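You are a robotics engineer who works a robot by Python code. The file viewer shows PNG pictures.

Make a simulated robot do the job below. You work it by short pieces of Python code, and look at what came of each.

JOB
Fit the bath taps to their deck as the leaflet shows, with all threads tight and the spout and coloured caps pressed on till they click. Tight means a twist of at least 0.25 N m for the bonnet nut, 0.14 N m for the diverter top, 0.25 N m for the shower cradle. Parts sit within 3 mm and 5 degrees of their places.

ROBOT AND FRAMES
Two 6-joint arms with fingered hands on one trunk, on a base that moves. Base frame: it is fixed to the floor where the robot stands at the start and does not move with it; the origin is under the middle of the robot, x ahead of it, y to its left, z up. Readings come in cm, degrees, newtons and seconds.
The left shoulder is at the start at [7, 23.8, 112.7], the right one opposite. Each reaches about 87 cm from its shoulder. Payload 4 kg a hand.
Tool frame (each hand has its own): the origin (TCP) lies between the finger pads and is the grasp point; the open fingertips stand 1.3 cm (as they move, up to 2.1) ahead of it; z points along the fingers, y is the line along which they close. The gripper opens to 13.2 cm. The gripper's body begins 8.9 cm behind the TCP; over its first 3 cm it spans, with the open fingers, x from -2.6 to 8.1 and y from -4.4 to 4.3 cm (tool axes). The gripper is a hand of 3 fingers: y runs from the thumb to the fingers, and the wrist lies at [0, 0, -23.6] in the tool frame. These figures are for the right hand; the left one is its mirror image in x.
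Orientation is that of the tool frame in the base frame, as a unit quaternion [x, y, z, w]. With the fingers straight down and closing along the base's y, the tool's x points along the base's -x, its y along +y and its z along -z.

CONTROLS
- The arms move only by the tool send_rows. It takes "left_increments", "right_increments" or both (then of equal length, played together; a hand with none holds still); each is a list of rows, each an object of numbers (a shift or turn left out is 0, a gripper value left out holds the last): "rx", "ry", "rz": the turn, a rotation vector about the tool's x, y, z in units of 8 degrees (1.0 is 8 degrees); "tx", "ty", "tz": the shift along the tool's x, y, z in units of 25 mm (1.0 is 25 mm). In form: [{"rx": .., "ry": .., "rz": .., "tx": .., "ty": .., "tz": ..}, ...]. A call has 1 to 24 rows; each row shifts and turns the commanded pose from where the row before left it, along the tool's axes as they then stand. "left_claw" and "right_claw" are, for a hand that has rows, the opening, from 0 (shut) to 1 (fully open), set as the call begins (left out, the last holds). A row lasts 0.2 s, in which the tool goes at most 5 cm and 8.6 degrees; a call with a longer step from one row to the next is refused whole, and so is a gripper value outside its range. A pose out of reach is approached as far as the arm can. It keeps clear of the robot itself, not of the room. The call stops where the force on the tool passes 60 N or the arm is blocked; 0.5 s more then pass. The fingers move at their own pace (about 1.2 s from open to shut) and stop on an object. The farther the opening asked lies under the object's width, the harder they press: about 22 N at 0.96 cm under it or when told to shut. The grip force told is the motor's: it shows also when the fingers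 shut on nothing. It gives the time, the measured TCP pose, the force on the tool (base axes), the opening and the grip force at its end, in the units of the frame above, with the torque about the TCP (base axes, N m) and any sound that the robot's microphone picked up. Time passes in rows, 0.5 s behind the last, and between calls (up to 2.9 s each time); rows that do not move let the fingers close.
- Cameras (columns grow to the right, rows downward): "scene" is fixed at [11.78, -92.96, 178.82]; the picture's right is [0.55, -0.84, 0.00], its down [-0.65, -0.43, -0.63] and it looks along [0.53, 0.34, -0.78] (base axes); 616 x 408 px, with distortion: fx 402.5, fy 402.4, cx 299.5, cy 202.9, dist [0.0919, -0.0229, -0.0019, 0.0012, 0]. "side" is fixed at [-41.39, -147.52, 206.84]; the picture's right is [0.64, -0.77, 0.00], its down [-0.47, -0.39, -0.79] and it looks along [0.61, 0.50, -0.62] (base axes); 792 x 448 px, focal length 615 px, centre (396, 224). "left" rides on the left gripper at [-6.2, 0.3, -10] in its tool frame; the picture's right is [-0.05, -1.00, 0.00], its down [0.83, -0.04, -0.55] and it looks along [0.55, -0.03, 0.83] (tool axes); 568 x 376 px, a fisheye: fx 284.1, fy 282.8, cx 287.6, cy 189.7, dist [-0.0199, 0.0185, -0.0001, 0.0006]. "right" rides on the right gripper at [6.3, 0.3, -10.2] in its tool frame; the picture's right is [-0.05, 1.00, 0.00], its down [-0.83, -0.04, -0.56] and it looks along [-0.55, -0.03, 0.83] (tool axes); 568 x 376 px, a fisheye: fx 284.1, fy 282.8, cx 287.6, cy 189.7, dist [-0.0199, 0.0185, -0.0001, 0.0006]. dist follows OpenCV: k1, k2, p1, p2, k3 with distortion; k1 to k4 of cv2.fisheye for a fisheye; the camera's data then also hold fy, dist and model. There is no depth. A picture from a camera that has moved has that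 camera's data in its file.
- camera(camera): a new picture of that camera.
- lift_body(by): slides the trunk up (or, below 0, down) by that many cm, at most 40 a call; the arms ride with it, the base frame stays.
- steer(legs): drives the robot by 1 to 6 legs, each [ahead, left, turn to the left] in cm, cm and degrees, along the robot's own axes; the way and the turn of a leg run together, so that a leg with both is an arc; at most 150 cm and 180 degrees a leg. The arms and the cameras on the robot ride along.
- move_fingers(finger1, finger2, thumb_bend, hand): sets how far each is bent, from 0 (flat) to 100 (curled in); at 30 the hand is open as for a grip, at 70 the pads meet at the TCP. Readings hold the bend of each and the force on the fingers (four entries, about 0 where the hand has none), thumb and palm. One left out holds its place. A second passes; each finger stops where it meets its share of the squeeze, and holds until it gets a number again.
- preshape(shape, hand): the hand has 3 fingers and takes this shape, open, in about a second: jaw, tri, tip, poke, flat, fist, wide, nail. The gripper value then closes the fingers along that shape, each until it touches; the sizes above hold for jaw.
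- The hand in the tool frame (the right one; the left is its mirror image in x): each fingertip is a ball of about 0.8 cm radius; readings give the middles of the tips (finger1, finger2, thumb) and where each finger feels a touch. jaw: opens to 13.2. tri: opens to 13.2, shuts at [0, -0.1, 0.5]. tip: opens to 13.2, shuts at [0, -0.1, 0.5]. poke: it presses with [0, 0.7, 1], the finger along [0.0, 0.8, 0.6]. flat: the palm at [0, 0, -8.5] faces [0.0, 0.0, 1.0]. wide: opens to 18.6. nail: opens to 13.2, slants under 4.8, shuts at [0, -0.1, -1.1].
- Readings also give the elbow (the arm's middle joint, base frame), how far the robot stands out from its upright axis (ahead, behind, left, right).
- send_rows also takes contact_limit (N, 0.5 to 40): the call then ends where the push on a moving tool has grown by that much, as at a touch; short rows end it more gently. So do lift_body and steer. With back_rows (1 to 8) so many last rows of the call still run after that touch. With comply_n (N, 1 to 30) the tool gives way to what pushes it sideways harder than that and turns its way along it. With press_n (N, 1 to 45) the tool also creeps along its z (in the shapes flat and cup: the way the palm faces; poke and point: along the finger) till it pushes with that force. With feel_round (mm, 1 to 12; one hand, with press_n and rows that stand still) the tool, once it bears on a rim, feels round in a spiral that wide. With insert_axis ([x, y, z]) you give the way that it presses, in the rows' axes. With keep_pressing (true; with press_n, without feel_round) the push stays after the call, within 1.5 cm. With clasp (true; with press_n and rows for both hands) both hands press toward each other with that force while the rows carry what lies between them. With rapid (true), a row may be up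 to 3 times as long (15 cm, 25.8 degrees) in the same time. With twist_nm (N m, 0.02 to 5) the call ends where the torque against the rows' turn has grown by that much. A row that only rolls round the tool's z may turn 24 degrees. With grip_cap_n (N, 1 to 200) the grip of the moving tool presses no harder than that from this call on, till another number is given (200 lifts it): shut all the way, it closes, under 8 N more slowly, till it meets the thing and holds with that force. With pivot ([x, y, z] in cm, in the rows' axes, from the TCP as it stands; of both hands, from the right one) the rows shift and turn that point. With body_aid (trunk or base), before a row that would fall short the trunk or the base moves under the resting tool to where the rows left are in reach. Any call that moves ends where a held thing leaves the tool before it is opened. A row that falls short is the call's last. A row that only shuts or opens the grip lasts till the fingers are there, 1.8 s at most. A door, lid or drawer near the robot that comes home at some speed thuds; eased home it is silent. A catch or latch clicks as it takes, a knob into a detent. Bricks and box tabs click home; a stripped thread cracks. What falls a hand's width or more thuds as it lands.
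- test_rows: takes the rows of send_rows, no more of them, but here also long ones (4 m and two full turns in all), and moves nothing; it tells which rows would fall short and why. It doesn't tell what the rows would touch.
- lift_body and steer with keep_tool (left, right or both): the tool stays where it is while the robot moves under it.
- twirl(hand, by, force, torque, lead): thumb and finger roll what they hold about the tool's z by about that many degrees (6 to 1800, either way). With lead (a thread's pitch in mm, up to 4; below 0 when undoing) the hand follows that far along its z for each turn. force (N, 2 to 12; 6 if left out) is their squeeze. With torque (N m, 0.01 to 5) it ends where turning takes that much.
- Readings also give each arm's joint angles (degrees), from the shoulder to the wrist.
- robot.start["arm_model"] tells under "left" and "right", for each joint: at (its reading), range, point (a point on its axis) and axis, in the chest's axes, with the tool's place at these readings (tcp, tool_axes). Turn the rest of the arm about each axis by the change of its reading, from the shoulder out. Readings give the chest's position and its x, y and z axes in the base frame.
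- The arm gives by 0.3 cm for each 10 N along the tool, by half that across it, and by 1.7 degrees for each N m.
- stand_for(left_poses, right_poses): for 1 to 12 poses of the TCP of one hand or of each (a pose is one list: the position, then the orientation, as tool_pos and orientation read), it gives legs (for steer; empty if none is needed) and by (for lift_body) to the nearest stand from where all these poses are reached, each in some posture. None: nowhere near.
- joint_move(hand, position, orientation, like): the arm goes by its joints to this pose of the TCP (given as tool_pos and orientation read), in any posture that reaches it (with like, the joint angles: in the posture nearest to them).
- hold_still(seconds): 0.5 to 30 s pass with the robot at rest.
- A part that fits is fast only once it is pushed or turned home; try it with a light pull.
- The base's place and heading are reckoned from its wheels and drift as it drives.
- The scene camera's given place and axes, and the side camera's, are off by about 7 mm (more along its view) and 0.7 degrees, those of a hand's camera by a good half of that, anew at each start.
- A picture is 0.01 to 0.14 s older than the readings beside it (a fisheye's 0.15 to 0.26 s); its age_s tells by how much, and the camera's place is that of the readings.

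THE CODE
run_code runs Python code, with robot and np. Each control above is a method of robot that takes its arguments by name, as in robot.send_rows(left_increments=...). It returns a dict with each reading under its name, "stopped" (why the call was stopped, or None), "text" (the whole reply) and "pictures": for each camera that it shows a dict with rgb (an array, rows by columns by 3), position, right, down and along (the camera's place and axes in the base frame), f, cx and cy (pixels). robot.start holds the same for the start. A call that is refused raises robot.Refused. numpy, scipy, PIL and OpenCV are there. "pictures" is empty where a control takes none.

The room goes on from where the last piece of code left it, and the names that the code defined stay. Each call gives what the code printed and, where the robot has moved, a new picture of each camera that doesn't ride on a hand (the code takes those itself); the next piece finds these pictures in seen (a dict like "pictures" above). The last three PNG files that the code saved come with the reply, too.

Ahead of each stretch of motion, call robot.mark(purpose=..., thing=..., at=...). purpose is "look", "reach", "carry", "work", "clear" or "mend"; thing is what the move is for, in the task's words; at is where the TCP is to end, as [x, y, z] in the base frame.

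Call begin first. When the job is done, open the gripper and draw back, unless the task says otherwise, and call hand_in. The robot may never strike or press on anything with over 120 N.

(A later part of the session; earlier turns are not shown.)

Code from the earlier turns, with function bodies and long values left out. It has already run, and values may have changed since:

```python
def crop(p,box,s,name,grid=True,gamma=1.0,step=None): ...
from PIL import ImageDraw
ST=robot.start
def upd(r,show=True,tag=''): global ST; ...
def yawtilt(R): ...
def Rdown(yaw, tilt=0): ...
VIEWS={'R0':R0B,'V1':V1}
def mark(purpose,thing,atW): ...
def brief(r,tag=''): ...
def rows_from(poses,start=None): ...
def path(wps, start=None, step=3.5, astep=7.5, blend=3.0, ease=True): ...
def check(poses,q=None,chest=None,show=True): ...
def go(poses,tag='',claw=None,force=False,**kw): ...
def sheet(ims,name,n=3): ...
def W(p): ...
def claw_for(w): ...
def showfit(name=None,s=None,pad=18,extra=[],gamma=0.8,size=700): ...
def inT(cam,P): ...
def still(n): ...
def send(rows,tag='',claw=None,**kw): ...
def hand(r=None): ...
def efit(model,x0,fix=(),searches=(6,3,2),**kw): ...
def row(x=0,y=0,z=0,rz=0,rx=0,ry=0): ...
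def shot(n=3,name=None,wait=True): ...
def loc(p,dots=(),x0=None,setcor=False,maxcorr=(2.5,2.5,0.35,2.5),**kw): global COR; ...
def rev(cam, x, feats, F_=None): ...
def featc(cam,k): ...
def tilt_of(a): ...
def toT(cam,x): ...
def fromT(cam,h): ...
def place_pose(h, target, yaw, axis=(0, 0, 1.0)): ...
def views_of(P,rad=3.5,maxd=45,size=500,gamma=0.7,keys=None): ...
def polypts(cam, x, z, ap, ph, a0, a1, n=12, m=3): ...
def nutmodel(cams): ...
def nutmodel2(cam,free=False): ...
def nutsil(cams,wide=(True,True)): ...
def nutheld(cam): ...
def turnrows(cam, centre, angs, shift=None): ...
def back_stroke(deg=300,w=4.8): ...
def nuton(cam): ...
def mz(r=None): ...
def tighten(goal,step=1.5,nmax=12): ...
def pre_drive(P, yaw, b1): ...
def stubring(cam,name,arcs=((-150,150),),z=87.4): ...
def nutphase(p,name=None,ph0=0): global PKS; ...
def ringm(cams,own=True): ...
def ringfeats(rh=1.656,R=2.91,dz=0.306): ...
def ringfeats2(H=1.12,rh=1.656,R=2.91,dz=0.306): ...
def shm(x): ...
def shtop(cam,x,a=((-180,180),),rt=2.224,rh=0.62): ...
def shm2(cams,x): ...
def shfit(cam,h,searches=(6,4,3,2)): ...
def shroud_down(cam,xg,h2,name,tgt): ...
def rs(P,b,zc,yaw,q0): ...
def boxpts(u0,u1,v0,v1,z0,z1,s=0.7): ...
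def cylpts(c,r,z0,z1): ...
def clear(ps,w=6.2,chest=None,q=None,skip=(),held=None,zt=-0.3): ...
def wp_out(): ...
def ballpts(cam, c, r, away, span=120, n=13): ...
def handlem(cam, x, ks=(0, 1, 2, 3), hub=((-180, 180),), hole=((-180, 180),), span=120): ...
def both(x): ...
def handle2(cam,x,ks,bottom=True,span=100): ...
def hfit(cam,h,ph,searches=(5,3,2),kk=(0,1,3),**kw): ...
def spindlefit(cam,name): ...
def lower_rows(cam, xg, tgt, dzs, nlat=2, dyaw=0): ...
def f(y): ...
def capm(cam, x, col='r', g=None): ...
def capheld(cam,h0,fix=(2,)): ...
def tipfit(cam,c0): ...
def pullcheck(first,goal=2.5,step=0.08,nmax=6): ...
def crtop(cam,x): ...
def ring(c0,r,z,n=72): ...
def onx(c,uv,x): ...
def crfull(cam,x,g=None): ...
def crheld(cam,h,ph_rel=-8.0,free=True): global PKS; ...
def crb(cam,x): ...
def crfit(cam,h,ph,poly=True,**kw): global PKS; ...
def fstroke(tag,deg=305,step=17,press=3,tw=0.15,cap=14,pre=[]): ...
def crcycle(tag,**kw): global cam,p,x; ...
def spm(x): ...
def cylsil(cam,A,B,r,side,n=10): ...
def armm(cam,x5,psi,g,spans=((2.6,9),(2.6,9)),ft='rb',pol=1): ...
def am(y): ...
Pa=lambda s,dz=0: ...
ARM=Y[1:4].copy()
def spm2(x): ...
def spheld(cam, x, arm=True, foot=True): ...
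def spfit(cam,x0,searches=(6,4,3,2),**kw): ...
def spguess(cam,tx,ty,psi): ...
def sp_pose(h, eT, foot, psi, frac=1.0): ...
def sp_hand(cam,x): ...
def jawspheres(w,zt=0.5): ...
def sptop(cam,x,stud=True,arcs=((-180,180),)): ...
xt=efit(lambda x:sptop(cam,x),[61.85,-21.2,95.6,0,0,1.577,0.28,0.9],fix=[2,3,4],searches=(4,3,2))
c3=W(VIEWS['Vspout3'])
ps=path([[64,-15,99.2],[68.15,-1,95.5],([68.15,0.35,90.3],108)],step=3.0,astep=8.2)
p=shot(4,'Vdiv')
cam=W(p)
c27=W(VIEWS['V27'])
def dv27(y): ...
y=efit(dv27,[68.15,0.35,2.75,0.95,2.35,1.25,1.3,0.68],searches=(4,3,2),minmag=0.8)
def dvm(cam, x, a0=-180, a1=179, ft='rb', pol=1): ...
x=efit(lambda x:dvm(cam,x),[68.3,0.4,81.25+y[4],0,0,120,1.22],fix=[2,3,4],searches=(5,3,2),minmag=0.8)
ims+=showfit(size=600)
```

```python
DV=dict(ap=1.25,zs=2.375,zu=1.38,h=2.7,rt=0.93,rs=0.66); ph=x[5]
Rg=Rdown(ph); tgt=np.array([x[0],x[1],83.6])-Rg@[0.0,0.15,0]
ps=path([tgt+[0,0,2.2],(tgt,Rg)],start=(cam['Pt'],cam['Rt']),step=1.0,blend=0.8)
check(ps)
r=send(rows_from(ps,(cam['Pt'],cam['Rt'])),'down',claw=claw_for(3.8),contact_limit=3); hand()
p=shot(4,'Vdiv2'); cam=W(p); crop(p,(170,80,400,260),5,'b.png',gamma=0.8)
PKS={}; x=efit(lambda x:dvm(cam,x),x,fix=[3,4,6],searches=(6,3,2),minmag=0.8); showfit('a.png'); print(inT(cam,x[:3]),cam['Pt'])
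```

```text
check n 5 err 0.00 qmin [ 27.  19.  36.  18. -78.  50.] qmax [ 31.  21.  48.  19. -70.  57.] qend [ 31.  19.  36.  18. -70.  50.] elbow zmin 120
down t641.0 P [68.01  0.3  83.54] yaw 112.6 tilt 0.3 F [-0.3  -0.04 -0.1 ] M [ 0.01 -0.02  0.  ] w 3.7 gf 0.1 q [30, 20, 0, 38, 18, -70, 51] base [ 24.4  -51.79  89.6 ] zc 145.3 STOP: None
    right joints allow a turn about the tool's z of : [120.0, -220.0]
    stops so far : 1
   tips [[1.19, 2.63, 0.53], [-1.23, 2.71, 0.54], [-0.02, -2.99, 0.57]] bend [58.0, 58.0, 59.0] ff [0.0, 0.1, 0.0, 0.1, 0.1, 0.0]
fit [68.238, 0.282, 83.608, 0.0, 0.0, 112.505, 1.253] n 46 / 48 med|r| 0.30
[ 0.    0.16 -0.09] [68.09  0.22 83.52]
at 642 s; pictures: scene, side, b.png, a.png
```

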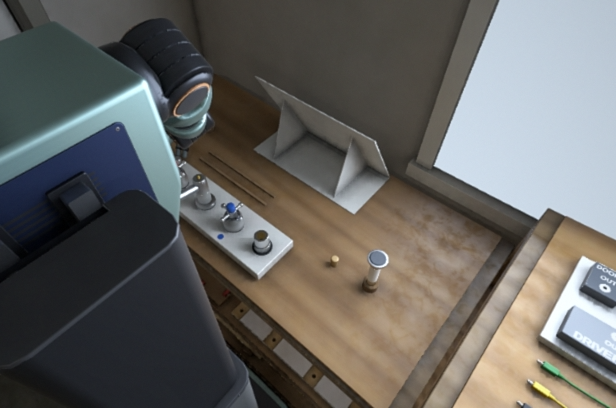

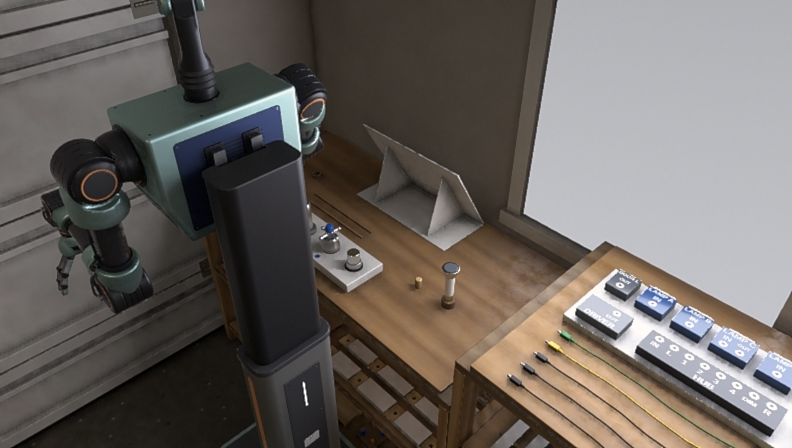

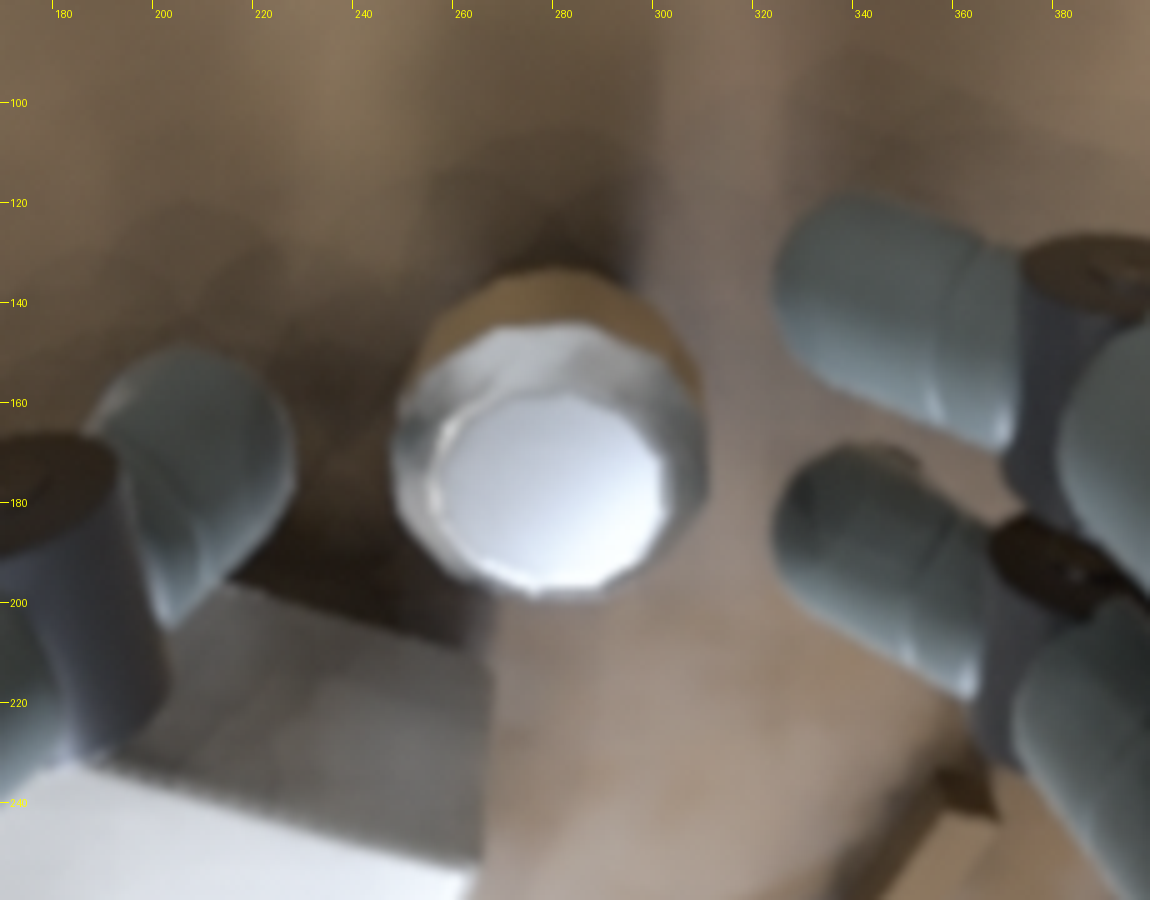

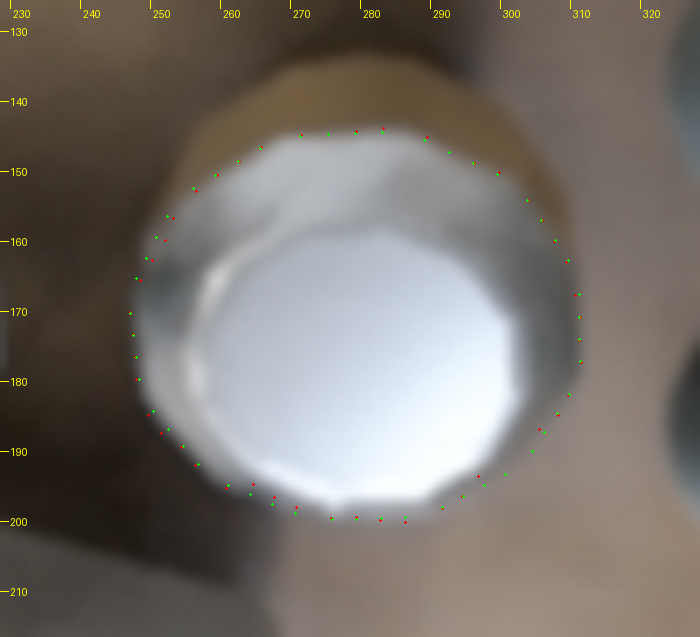

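```python
r=send([row(y=0.04,z=-0.03)]+still(7),'pinch',claw=0,grip_cap_n=6); hand()
p=shot(4,'Vdivheld'); cam=W(p); crop(p,(170,80,400,260),5,'b.png',gamma=0.8); brief(ST); hand()
def dvfull(cam,x,ft='rb',pol=1):
    # shoulder polygon (near and far flats), top polygon, lower edge
    return [(cam,featc(cam,ft),polypts(cam,x,0,1.253,x[5],-20,50,m=5),pol),(cam,cam['rgb'],polypts(cam,x,x[7],x[6],x[5],-179,180,m=3),0),(cam,cam['rgb'],polypts(cam,x,-x[8],1.253,x[5],-21,50,m=5),0)]
c2=W(VIEWS['Vdiv2']); PKS={}
xg0=efit(lambda x:dvfull(c2,x)+dvm(c2,np.r_[x[:6],1.253]),np.r_[x[:6],0.9,0.33,1.0],fix=[3,4],searches=(3,2),minmag=0.8); ims=showfit(size=600)
PKS={}
xg=efit(lambda x:dvfull(cam,x),xg0,fix=[6,7,8],searches=(5,3,2),minmag=0.8); ims+=showfit(size=600); sheet(ims,'a.png',2); print(toT(cam,xg))
```

```text
pinch t644.0 P [68.06  0.43 83.5 ] yaw 112.6 tilt 0.2 F [ 0.01 -0.1   0.1 ] M [-0.01 -0.    0.02] w 1.75 gf 4.5 q [30, 20, 0, 38, 18, -70, 51] base [ 24.4  -51.79  89.6 ] zc 145.3 STOP: None
    left_mean force : [0.07, -0.11, 0.04]
    right_mean force : [-0.52, -0.23, 0.73]
    right_touch : [[0.63, 1.24, 0.5], [-0.74, 1.36, 0.48], [0.01, -1.05, 0.41]]
    right joints allow a turn about the tool's z of : [120.0, -220.0]
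    stops so far : 1
   tips [[1.15, 1.62, 0.54], [-1.25, 1.81, 0.54], [-0.03, -1.66, 0.46]] bend [65.0, 64.0, 65.0] ff [1.5, 2.2, 0.1, 0.0, 4.1, 0.0]
 t644.5 P [68.06  0.43 83.5 ] yaw 112.6 tilt 0.2 F [-0.67 -0.29  0.8 ] M [-0.02  0.04 -0.02] w 1.75 gf 4.5 q [30, 20, 0, 38, 18, -70, 51] base [ 24.4  -51.79  89.6 ] zc 145.3 STOP: None
    left_mean force : [0.19, -0.25, -0.33]
    right_mean force : [-0.34, -0.4, 0.45]
    right_touch : [[0.73, 1.25, 0.43], [-0.72, 1.35, 0.58], [0.02, -1.01, 0.44]]
    stops so far : 1
   tips [[1.15, 1.62, 0.54], [-1.25, 1.81, 0.54], [-0.03, -1.66, 0.46]] bend [65.0, 64.0, 65.0] ff [1.5, 2.4, 0.0, 0.1, 4.1, 0.0]
fit [68.248, 0.272, 83.578, 0.0, 0.0, 113.255, 0.867, 0.421, 1.0] n 100 / 104 med|r| 0.31
fit [68.349, 0.251, 83.541, -0.169, 0.966, 113.719, 0.867, 0.421, 1.0] n 54 / 56 med|r| 0.20
(array([-0.11,  0.2 , -0.02]), array([-0.  ,  0.02, -1.  ]))
at 644 s; pictures: scene, side, b.png, a.png
```

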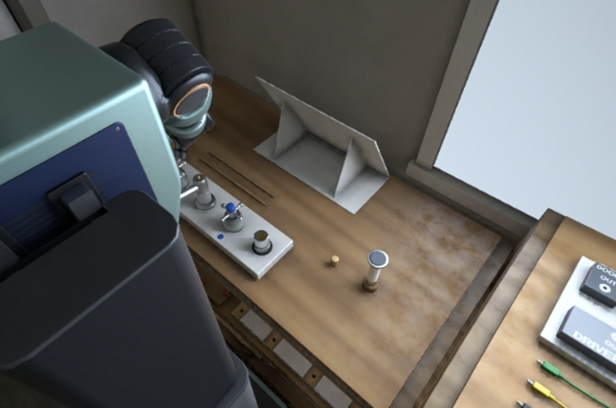

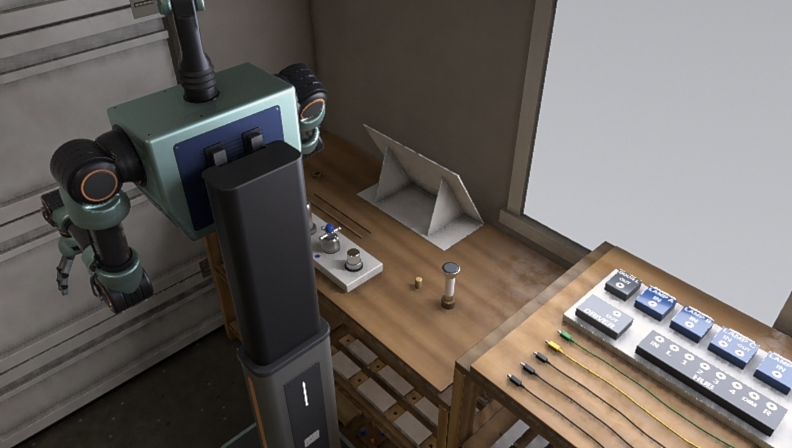

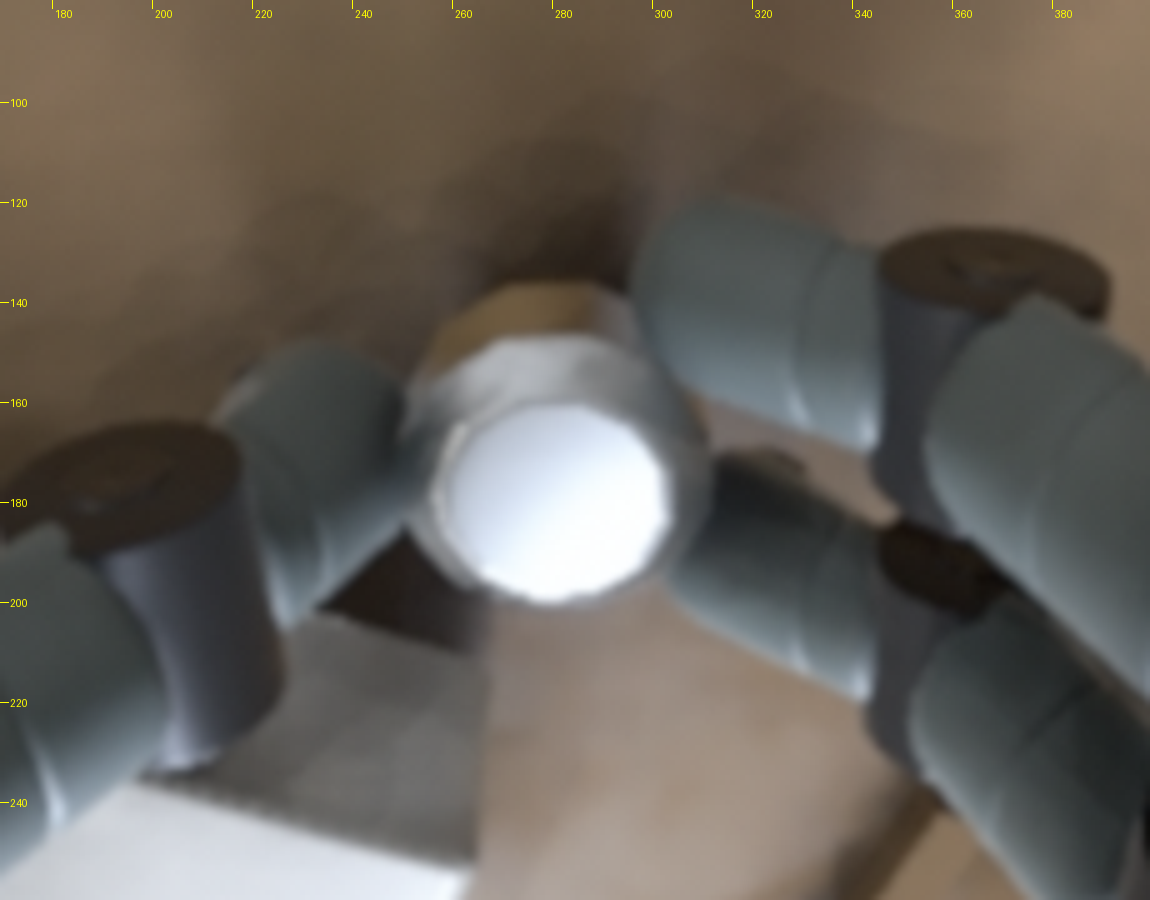

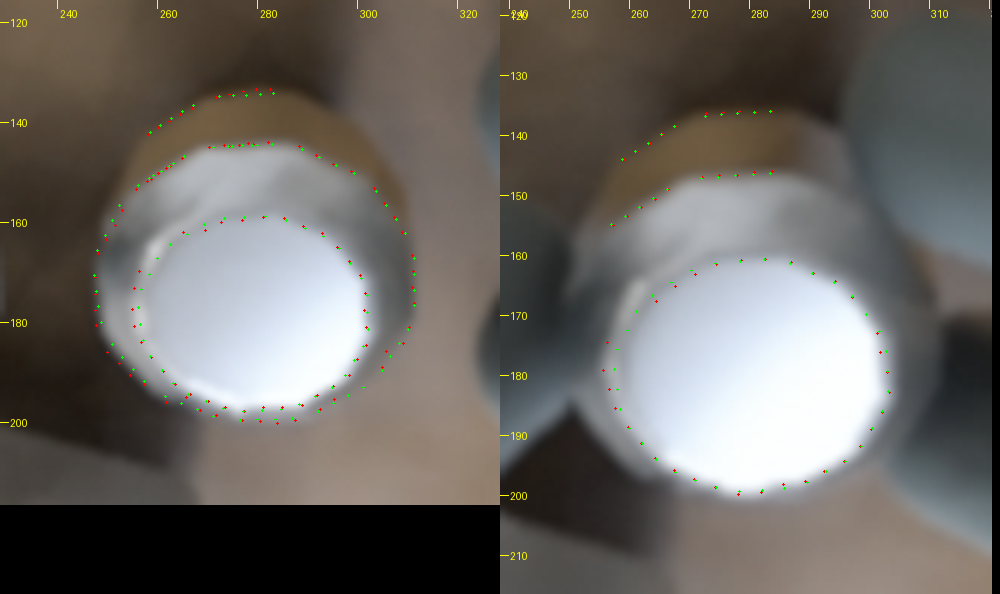

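```python
DVG=xg0[6:9].copy(); hdv=(np.array([-0.11,0.2,-0.02]),np.array([0,0,-1.])); dvrel=xg[5]-yawtilt(cam['Rt'])[0]
P0=cam['Pt']; STUD=np.array([61.86,-21.17])
Ph,Rh=place_pose(hdv,[STUD[0],STUD[1],97.3+2.375],285)
ps=path([(P0+[0,0,3.5],cam['Rt']),(np.array([68.2,-0.5,96]),170),(np.array([63.5,-16,101]),262),(Ph,Rh)],start=(cam['Pt'],cam['Rt']),step=2.4,astep=8.3,blend=2.0)
Q=clear(ps,w=1.8,held=np.array([[0,0,1.7,0.7]])); print(len(ps))
mark('carry','diverter top',[Ph[0],Ph[1],98.5])
rows=rows_from(ps,(cam['Pt'],cam['Rt']))
r=send(still(1)+rows[:4],'lift',claw=0,grip_cap_n=10); hand()
assert r['stopped'] is None and r['right_gripper_width']>1.4
r=send(rows[4:],'to stud'); hand()
p=shot(4,'Vdivhover'); crop(p,(0,0,568,376),2,'b.png',gamma=0.9); crop(p,(210,90,350,220),7,'c.png',gamma=1.0)
try: cam=loc(p,('hot',))
except Exception as e: print(e); cam=W(p)
PKS={}
xg=efit(lambda x:dvfull(cam,np.r_[x,DVG]),np.r_[fromT(cam,hdv),yawtilt(cam['Rt'])[0]+dvrel],searches=(4,3,2),minmag=0.8); showfit('a.png'); print(toT(cam,xg))
```

```text
check n 24 err 0.00 qmin [ -25.   20.   41.   18. -100.  -78.] qmax [ 29.  54. 124.  47. -73.  53.] qend [-25.  54. 124.  47. -87. -78.] elbow zmin 119
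{'hot': (2.4, 2, [0.0, -5.0, -5.0]), 'deck': (1.7, 0, [0.0, -2.0, -0.0]), 'spout': (0.7, 23, [0.0, 0.0, 2.0])}
24
lift t646.0 P [68.08  0.07 89.54] yaw 128.8 tilt 0.4 F [ 0.6   0.08 -0.3 ] M [ 0.03  0.   -0.04] w 1.69 gf 7.4 q [24, 23, 0, 58, 21, -84, 39] base [ 24.4  -51.79  89.6 ] zc 145.3 STOP: None
    right_touch : [[0.7, 1.23, 0.49], [-0.69, 1.22, 0.45], [0.04, -1.03, 0.42]]
    right joints allow a turn about the tool's z of : [130.0, -210.0]
    stops so far : 1
   tips [[1.15, 1.62, 0.54], [-1.23, 1.72, 0.51], [-0.03, -1.66, 0.46]] bend [65.0, 65.0, 65.0] ff [2.5, 3.5, 0.1, 0.0, 5.7, 0.1]
to stud t650.3 P [ 62.   -21.16  99.79] yaw -74.9 tilt 0.2 F [ 0.08  0.92 -1.2 ] M [ 0.03 -0.02  0.06] w 1.71 gf 7.4 q [-25, 54, 0, 124, 48, -86, -78] base [ 24.4  -51.79  89.6 ] zc 145.3 STOP: None
    right_touch : [[0.67, 1.2, 0.43], [-0.7, 1.31, 0.45], [-0.03, -1.02, 0.42]]
    right joints allow a turn about the tool's z of : [250.0, -90.0]
    stops so far : 1
   tips [[1.15, 1.62, 0.54], [-1.23, 1.72, 0.51], [-0.03, -1.66, 0.46]] bend [65.0, 65.0, 65.0] ff [2.5, 3.6, 0.0, 0.1, 5.6, 0.1]
fit [0.033, 0.139, -0.064, 0.154, 0.0, 0.0] n 111 / 123 med|r| 0.10
   TCP true [ 62.1  -21.    99.75] corr [ 0.03  0.14 -0.06  0.15]
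fit [61.923, -21.125, 100.119, 0.111, 2.176, -77.522] n 47 / 56 med|r| 0.33
(array([ 0.07,  0.21, -0.36]), array([ 0.01, -0.03, -1.  ]))
at 651 s; pictures: scene, side, b.png, c.png, a.png
```

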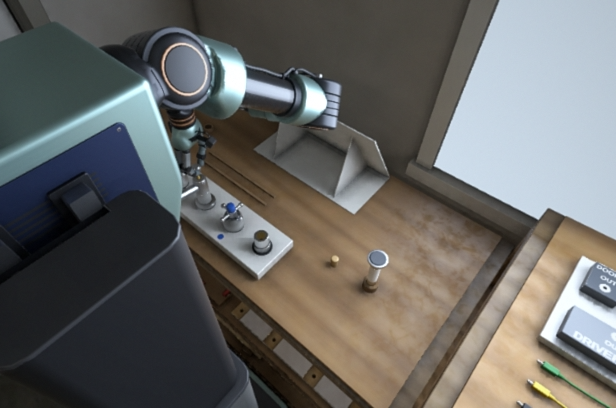

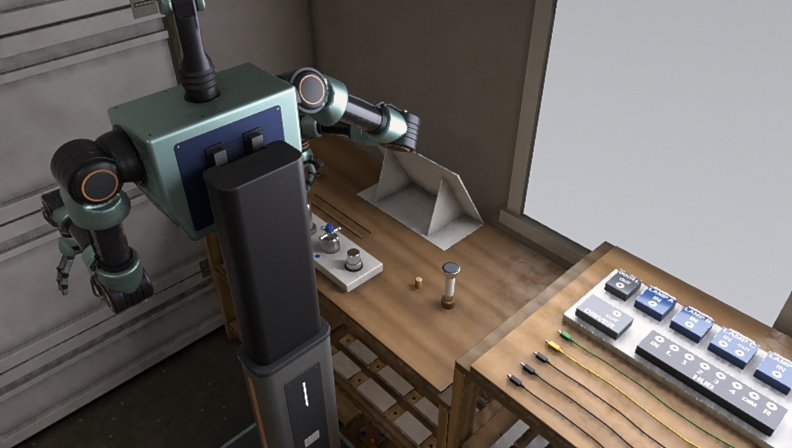

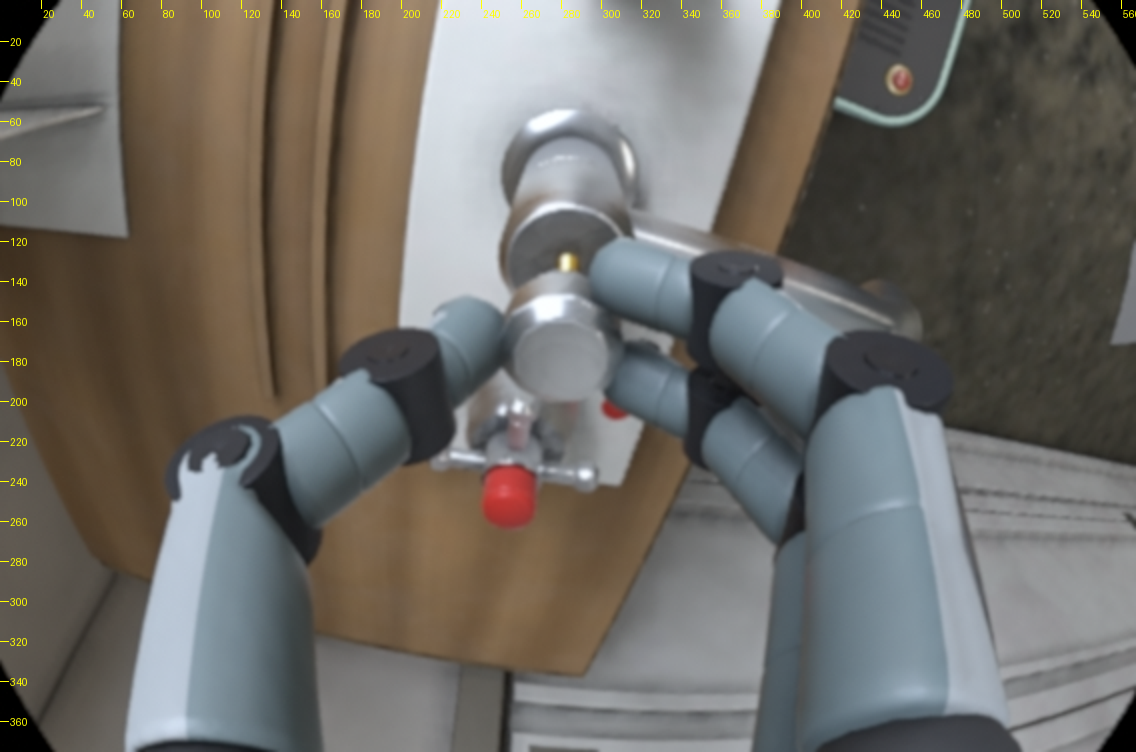

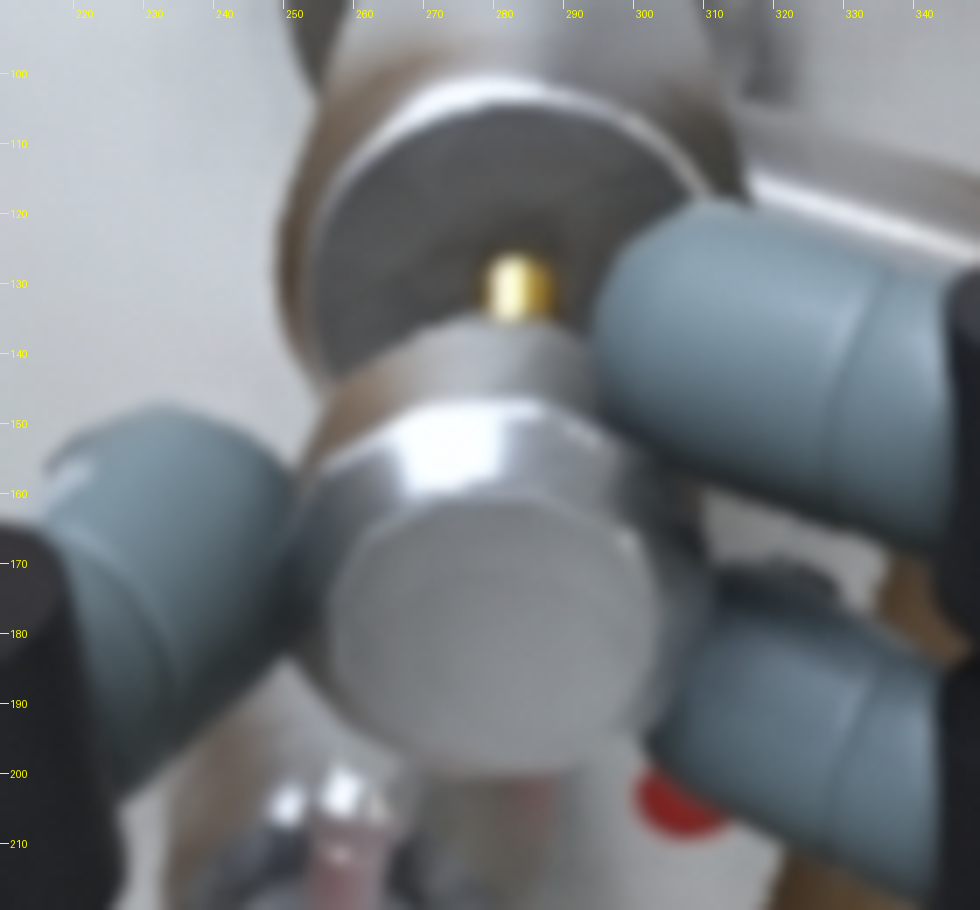

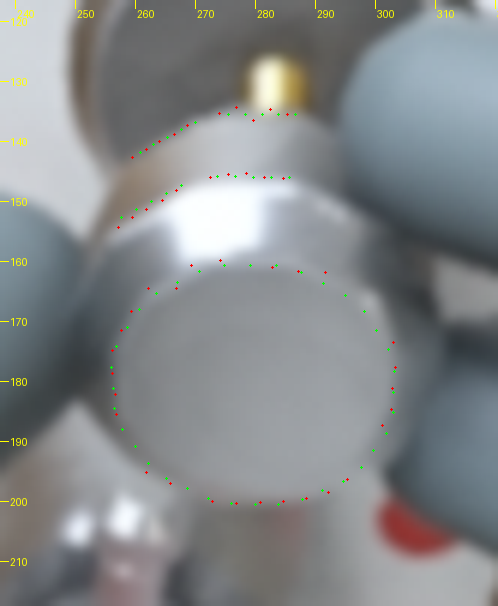

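```python
PKS={}
x0=np.r_[fromT(cam,hdv),yawtilt(cam['Rt'])[0]+dvrel]
xg=efit(lambda x:dvfull(cam,np.r_[x,DVG],ft='lum',pol=0),x0,fix=[2,3,4],searches=(3,2),minmag=0.8); ims=showfit(size=500); print(toT(cam,xg))
PKS={}
xg2=efit(lambda x:dvfull(cam,np.r_[x,DVG],ft='lum',pol=0),xg,fix=[2],searches=(2,1.5),minmag=0.8); print(toT(cam,xg2))
xs=efit(lambda x:rev(cam,x,[('a',0,0.29,-70,70,'rb',-1),('s',0.1,0.29,0.5,0.29,1,'rb',-1),('s',0.1,0.29,0.5,0.29,-1,'rb',-1)]),[61.86,-21.17,95.6,0,0],fix=[2,3,4],searches=(4,3,2)); ims+=showfit(size=500)
xr=efit(lambda x:rev(cam,x,[('a',0,x[5],-45,90,'lum',1)]),[61.86,-21.17,95.6,0,0,1.5],fix=[2,3,4],searches=(4,3,2)); ims+=showfit(size=500)
sheet(ims,'a.png',3)
```

```text
fit [61.915, -20.935, 99.776, 0.08, 0.224, -76.936] n 45 / 56 med|r| 0.43
(array([-0.11,  0.17, -0.02]), array([ 0., -0., -1.]))
fit [61.953, -20.895, 99.776, 3.693, -5.476, -79.528] n 40 / 56 med|r| 0.20
(array([-0.14,  0.12, -0.02]), array([ 0.03,  0.11, -0.99]))
fit [61.866, -21.153, 95.6, 0.0, 0.0] n 44 / 44 med|r| 0.19
fit [61.829, -21.116, 95.6, 0.0, 0.0, 1.519] n 27 / 27 med|r| 0.01
at 651 s; pictures: a.png
```

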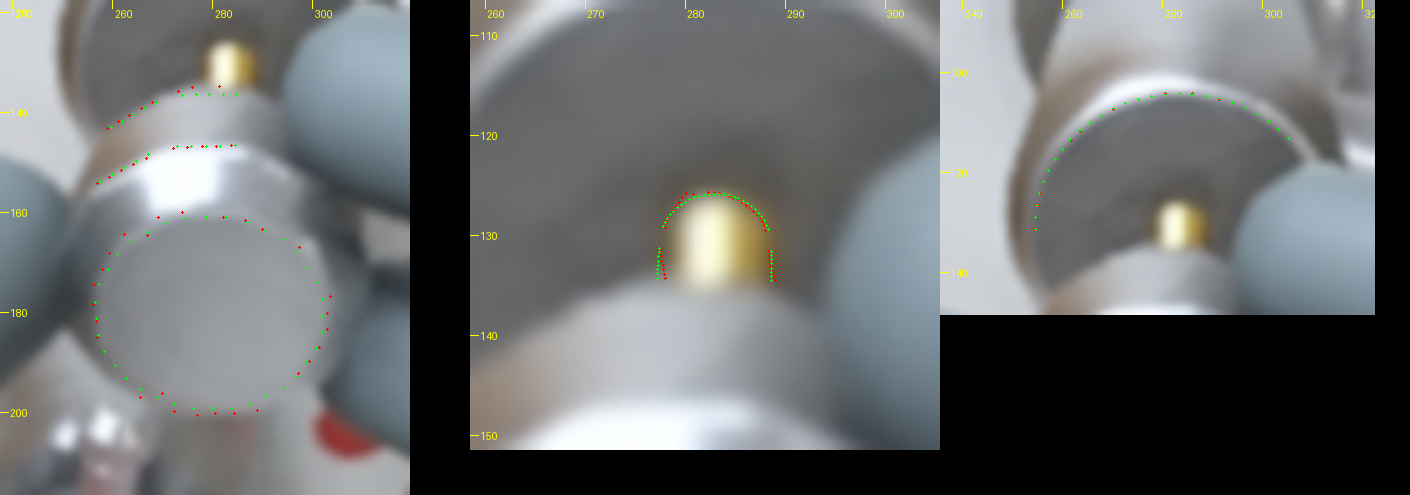

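```python
def nrm(k,box,s=10):
    a=VIEWS[k]['rgb']; sub=a[box[1]:box[3],box[0]:box[2]]; lo,hi=np.percentile(sub,[1,97])
    im=crop(((a-lo)/(hi-lo)*255).clip(0,255),box,s,None,gamma=0.8,step=5); d=ImageDraw.Draw(im)
    for X_ in range(250,320,10):
        for Y_ in range(130,205,10): d.ellipse([(X_-box[0]+.5)*s-1,(Y_-box[1]+.5)*s-1,(X_-box[0]+.5)*s+1,(Y_-box[1]+.5)*s+1],fill=(0,255,0))
    return im
sheet([nrm(k,(243,125,318,208)) for k in ('Vdivheld','Vdivhover')],'a.png',2)
```

```text
at 651 s; pictures: a.png
```

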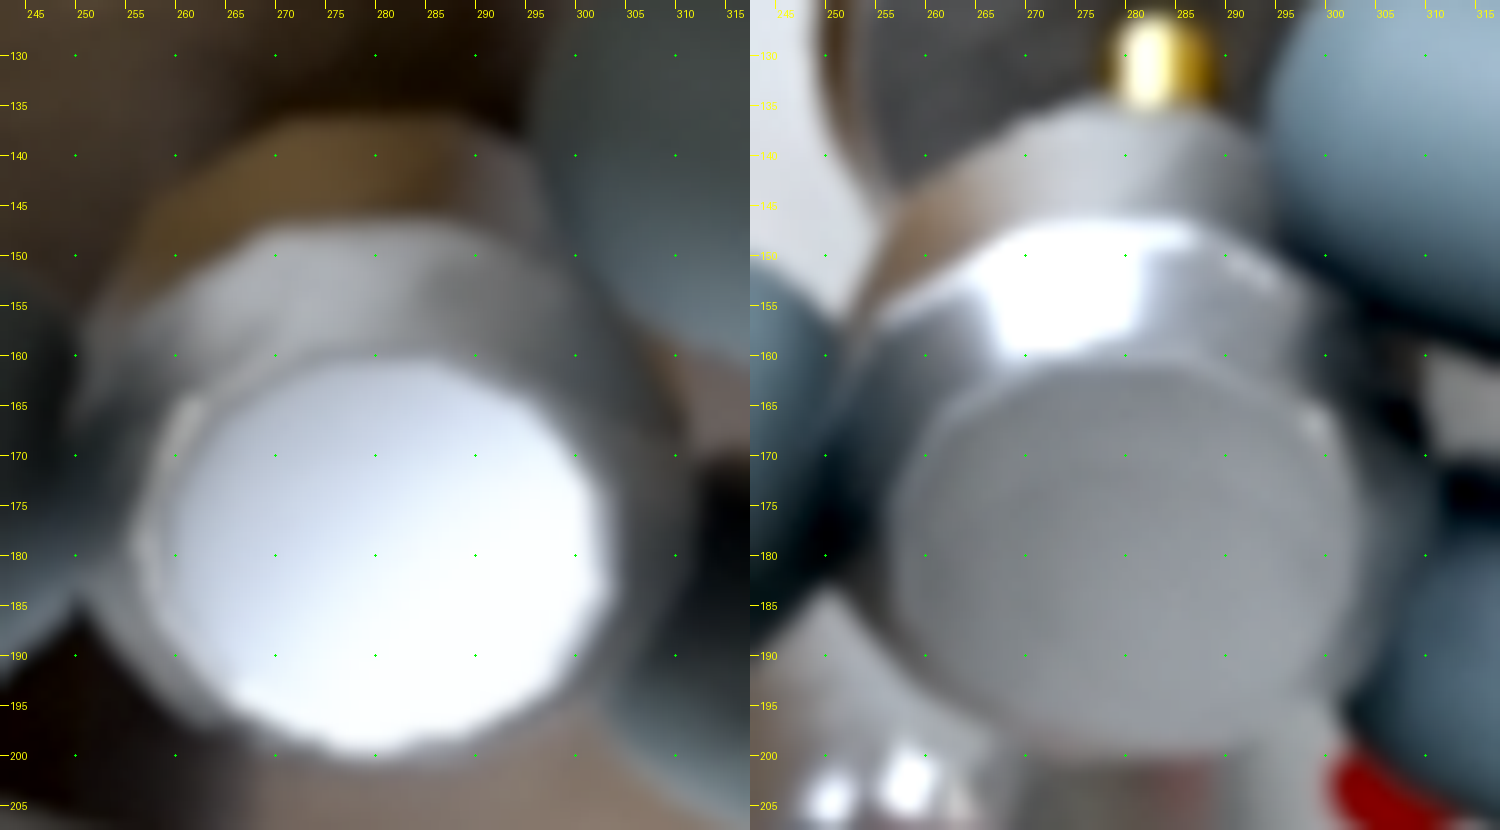

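```python
xb=np.r_[cam['Pt']+cam['Rt']@[-0.11,0.18,2.35],0,0]; print(xb)
r=send(lower_rows(cam,xb,[61.86,-21.14],[0.2,0.25,0.25,0.2,0.2,0.2,0.2,0.15,0.15],nlat=2),'lower',contact_limit=2.5); hand()
p=shot(4,'Vdivon'); crop(p,(210,90,350,220),7,'c.png',gamma=1.0); cam=W(p)
def relfit(cam):
    global PKS
    PKS={}
    xg=efit(lambda x:dvfull(cam,np.r_[x,DVG],ft='lum',pol=0),np.r_[fromT(cam,hdv),yawtilt(cam['Rt'])[0]+dvrel],fix=[2,3,4],searches=(3,2),minmag=0.8); ims=showfit(size=500); print(toT(cam,xg))
    xr=efit(lambda x:rev(cam,x,[('a',0,1.519,-35,60,'lum',1)]),[61.84,-21.14,95.6,0,0],fix=[2,3,4],searches=(5,3,2)); ims+=showfit(size=500); sheet(ims,'a.png',2)
    print('offset',np.round(xg[:2]-xr[:2],2),'stem foot z',round(xg[2]-2.375,2)); return xg,xr
xg,xr=relfit(cam)
```

```text
[ 61.89 -20.94  97.41   0.     0.  ]
lower t652.7 P [ 62.12 -21.36  98.62] yaw -75.1 tilt 0.3 F [ 0.04 -0.3  -0.7 ] M [ 0.01 -0.02  0.04] w 1.78 gf 8.3 q [-25, 52, 0, 123, 46, -87, -79] base [ 24.4  -51.79  89.6 ] zc 145.3 STOP: stopped in row 7 (right hand): the force on the tool changed by as much as was asked; the commanded pose now lies on the row's line, as far along as the tool got
    right_touch : [[0.75, 1.24, 0.47], [-0.78, 1.35, 0.52], [0.02, -1.02, 0.43]]
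    right joints allow a turn about the tool's z of : [250.0, -90.0]
    stops so far : 1
    stopped in row 7 (right hand) : the force on the tool changed by as much as was asked; the commanded pose now lies on the row's line, as far along as the tool got
   tips [[1.15, 1.62, 0.54], [-1.23, 1.72, 0.51], [-0.03, -1.66, 0.46]] bend [65.0, 65.0, 65.0] ff [3.1, 5.3, 0.0, 0.0, 7.7, 0.0]
fit [61.852, -21.302, 98.642, 0.091, 0.263, -76.381] n 45 / 56 med|r| 0.27
(array([-0.09,  0.24, -0.02]), array([ 0., -0., -1.]))
fit [61.819, -21.279, 95.6, 0.0, 0.0] n 19 / 19 med|r| 0.09
offset [ 0.03 -0.02] stem foot z 96.27
at 653 s; pictures: scene, side, c.png, a.png
```

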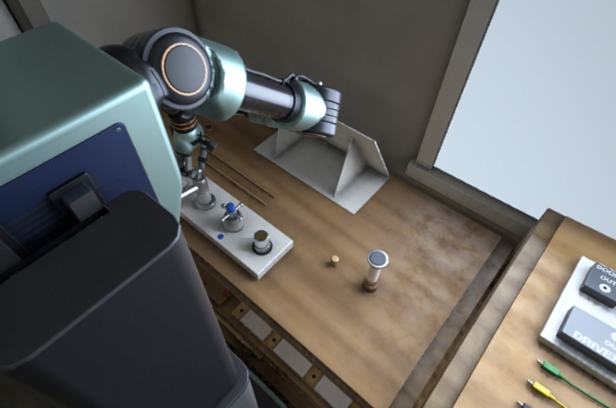

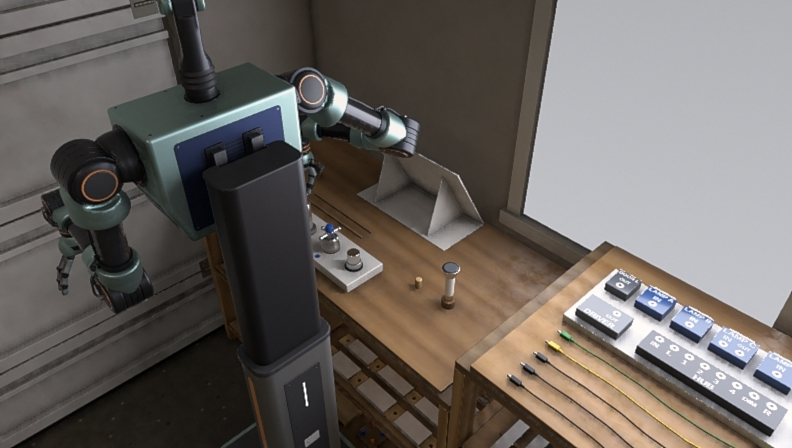

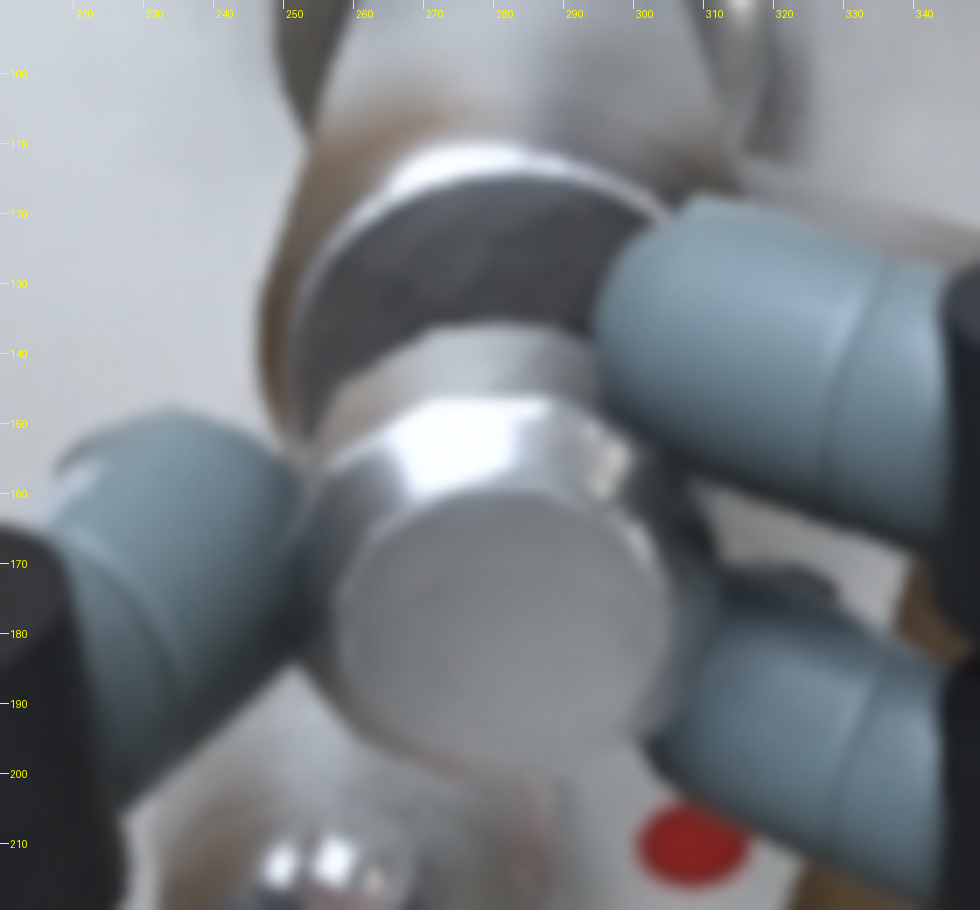

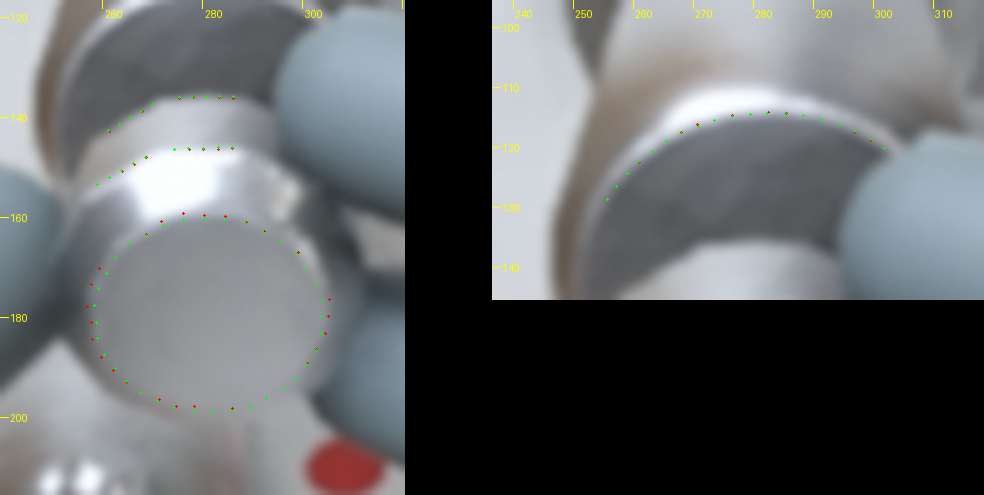

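```python
mark('work','diverter top',[61.86,-21.17,97.95])
rows=turnrows(cam,xg[:2],[4]+[8.4]*22+[4])
r=send(rows,'screw 1',press_n=2.5,twist_nm=0.08); hand()
p=shot(4,'Vdivon2'); crop(p,(210,90,350,220),7,'c.png',gamma=1.0); cam=W(p); brief(ST)
xg,xr=relfit(cam)
```

```text
screw 1 t658.5 P [ 61.56 -21.24  98.63] yaw 92.1 tilt 0.2 F [-1.08  0.57  0.5 ] M [0.02 0.02 0.01] w 1.76 gf 6.8 q [-24, 49, 0, 123, 44, -89, 112] base [ 24.4  -51.79  89.6 ] zc 145.3 STOP: None
    right_touch : [[0.69, 1.04, 0.49], [-0.77, 1.22, 0.48], [-0.01, -1.09, 0.5]]
    right joints allow a turn about the tool's z of : [60.0, -280.0]
    stops so far : 1
   tips [[1.06, 1.53, 0.49], [-1.24, 1.58, 0.56], [-0.03, -1.66, 0.46]] bend [66.0, 65.0, 65.0] ff [4.1, 4.8, 0.0, 0.1, 7.0, 0.0]
 t659.0 P [ 61.57 -21.24  98.63] yaw 92.2 tilt 0.2 F [-1.14  1.06 -0.1 ] M [0.02 0.01 0.04] w 1.75 gf 7.0 q [-24, 49, 0, 123, 44, -89, 112] base [ 24.4  -51.79  89.6 ] zc 145.3 STOP: None
    left_mean force : [0.1, -0.07, -0.15]
    right_mean force : [-0.97, 0.88, 0.62]
    right_touch : [[0.65, 1.1, 0.48], [-0.83, 1.15, 0.5], [0.06, -1.05, 0.45]]
    stops so far : 1
fit [61.881, -21.324, 98.645, -0.161, -0.201, 96.475] n 44 / 56 med|r| 0.44
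(array([-0.07,  0.23, -0.02]), array([ 0., -0., -1.]))
fit [61.741, -21.025, 95.6, 0.0, 0.0] n 19 / 19 med|r| 0.21
offset [ 0.14 -0.3 ] stem foot z 96.27
at 659 s; pictures: scene, side, c.png, a.png
```

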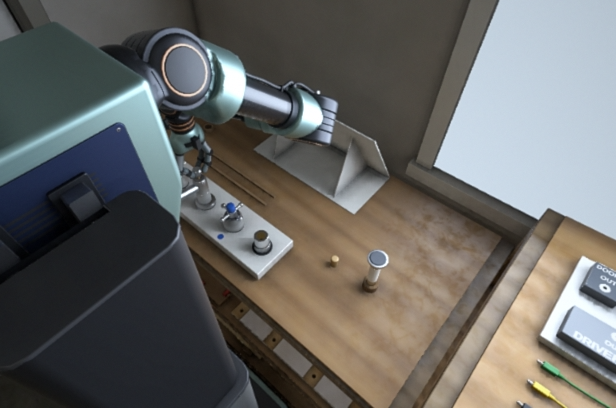

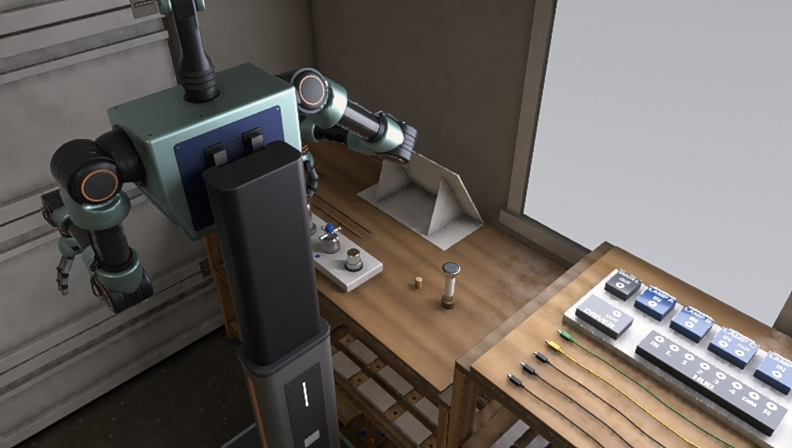

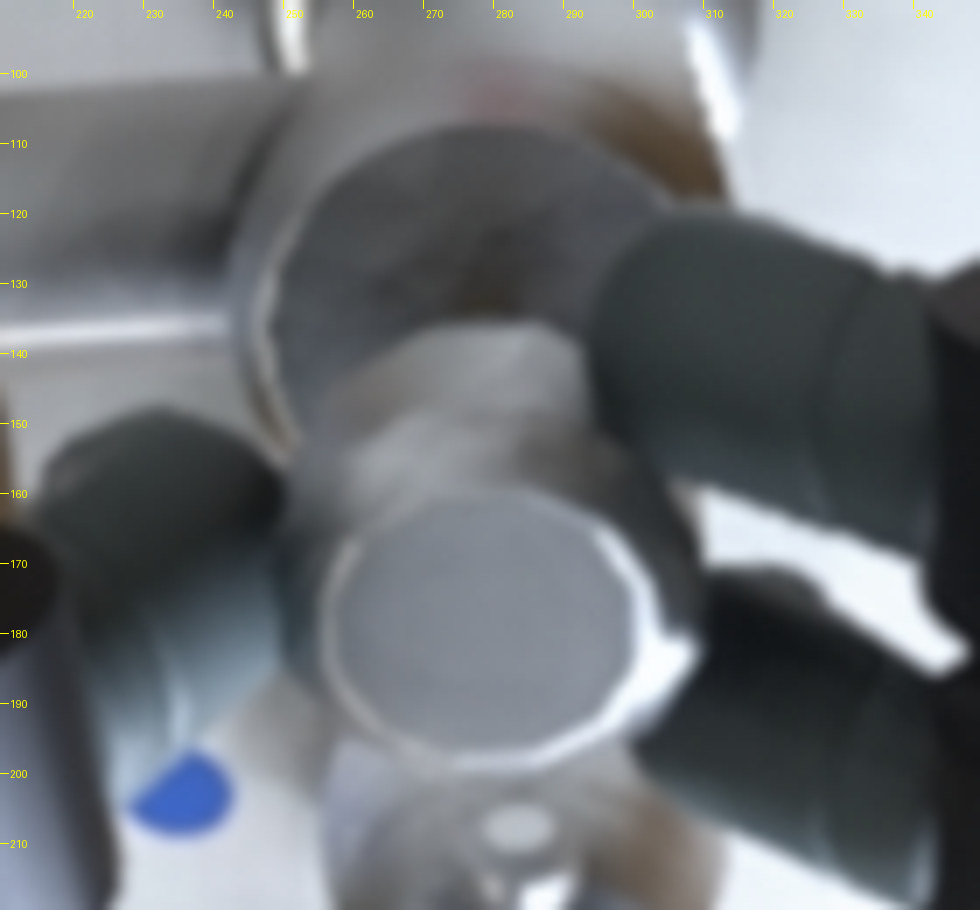

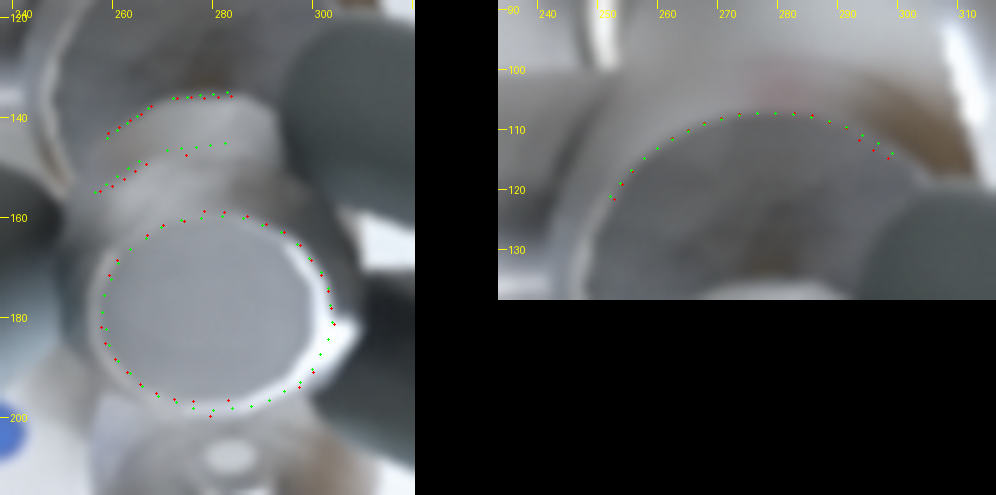

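```python
crop(p,(0,0,568,376),2,'b.png',gamma=0.9)
out={}
ims=[]
for k,d in (('Vspoutdone',('hot',)),('Vdivhover',()),('Vdivon',('hot',)),('Vdivon2',())):
    try: out[k]=loc(VIEWS[k],d); ims+=showfit(size=500)
    except Exception as e: print(k,e); out[k]=W(VIEWS[k])
sheet(ims,'a.png',2)
```

```text
fit [-0.089, 0.119, 0.038, 0.111, 0.0, 0.0] n 199 / 200 med|r| 0.09
   TCP true [ 61.81 -21.09  98.89] corr [-0.09  0.12  0.04  0.11]
fit [0.034, 0.403, -0.076, 0.129, 0.0, 0.0] n 88 / 88 med|r| 0.10
   TCP true [ 62.11 -20.74  99.74] corr [ 0.03  0.4  -0.08  0.13]
fit [0.031, 0.113, 0.122, 0.17, 0.0, 0.0] n 124 / 126 med|r| 0.10
   TCP true [ 62.14 -21.22  98.74] corr [0.03 0.11 0.12 0.17]
fit [0.105, -0.066, 0.044, -0.023, 0.0, 0.0] n 140 / 140 med|r| 0.10
   TCP true [ 61.75 -21.33  98.67] corr [ 0.11 -0.07  0.04 -0.02]
at 659 s; pictures: b.png, a.png
```

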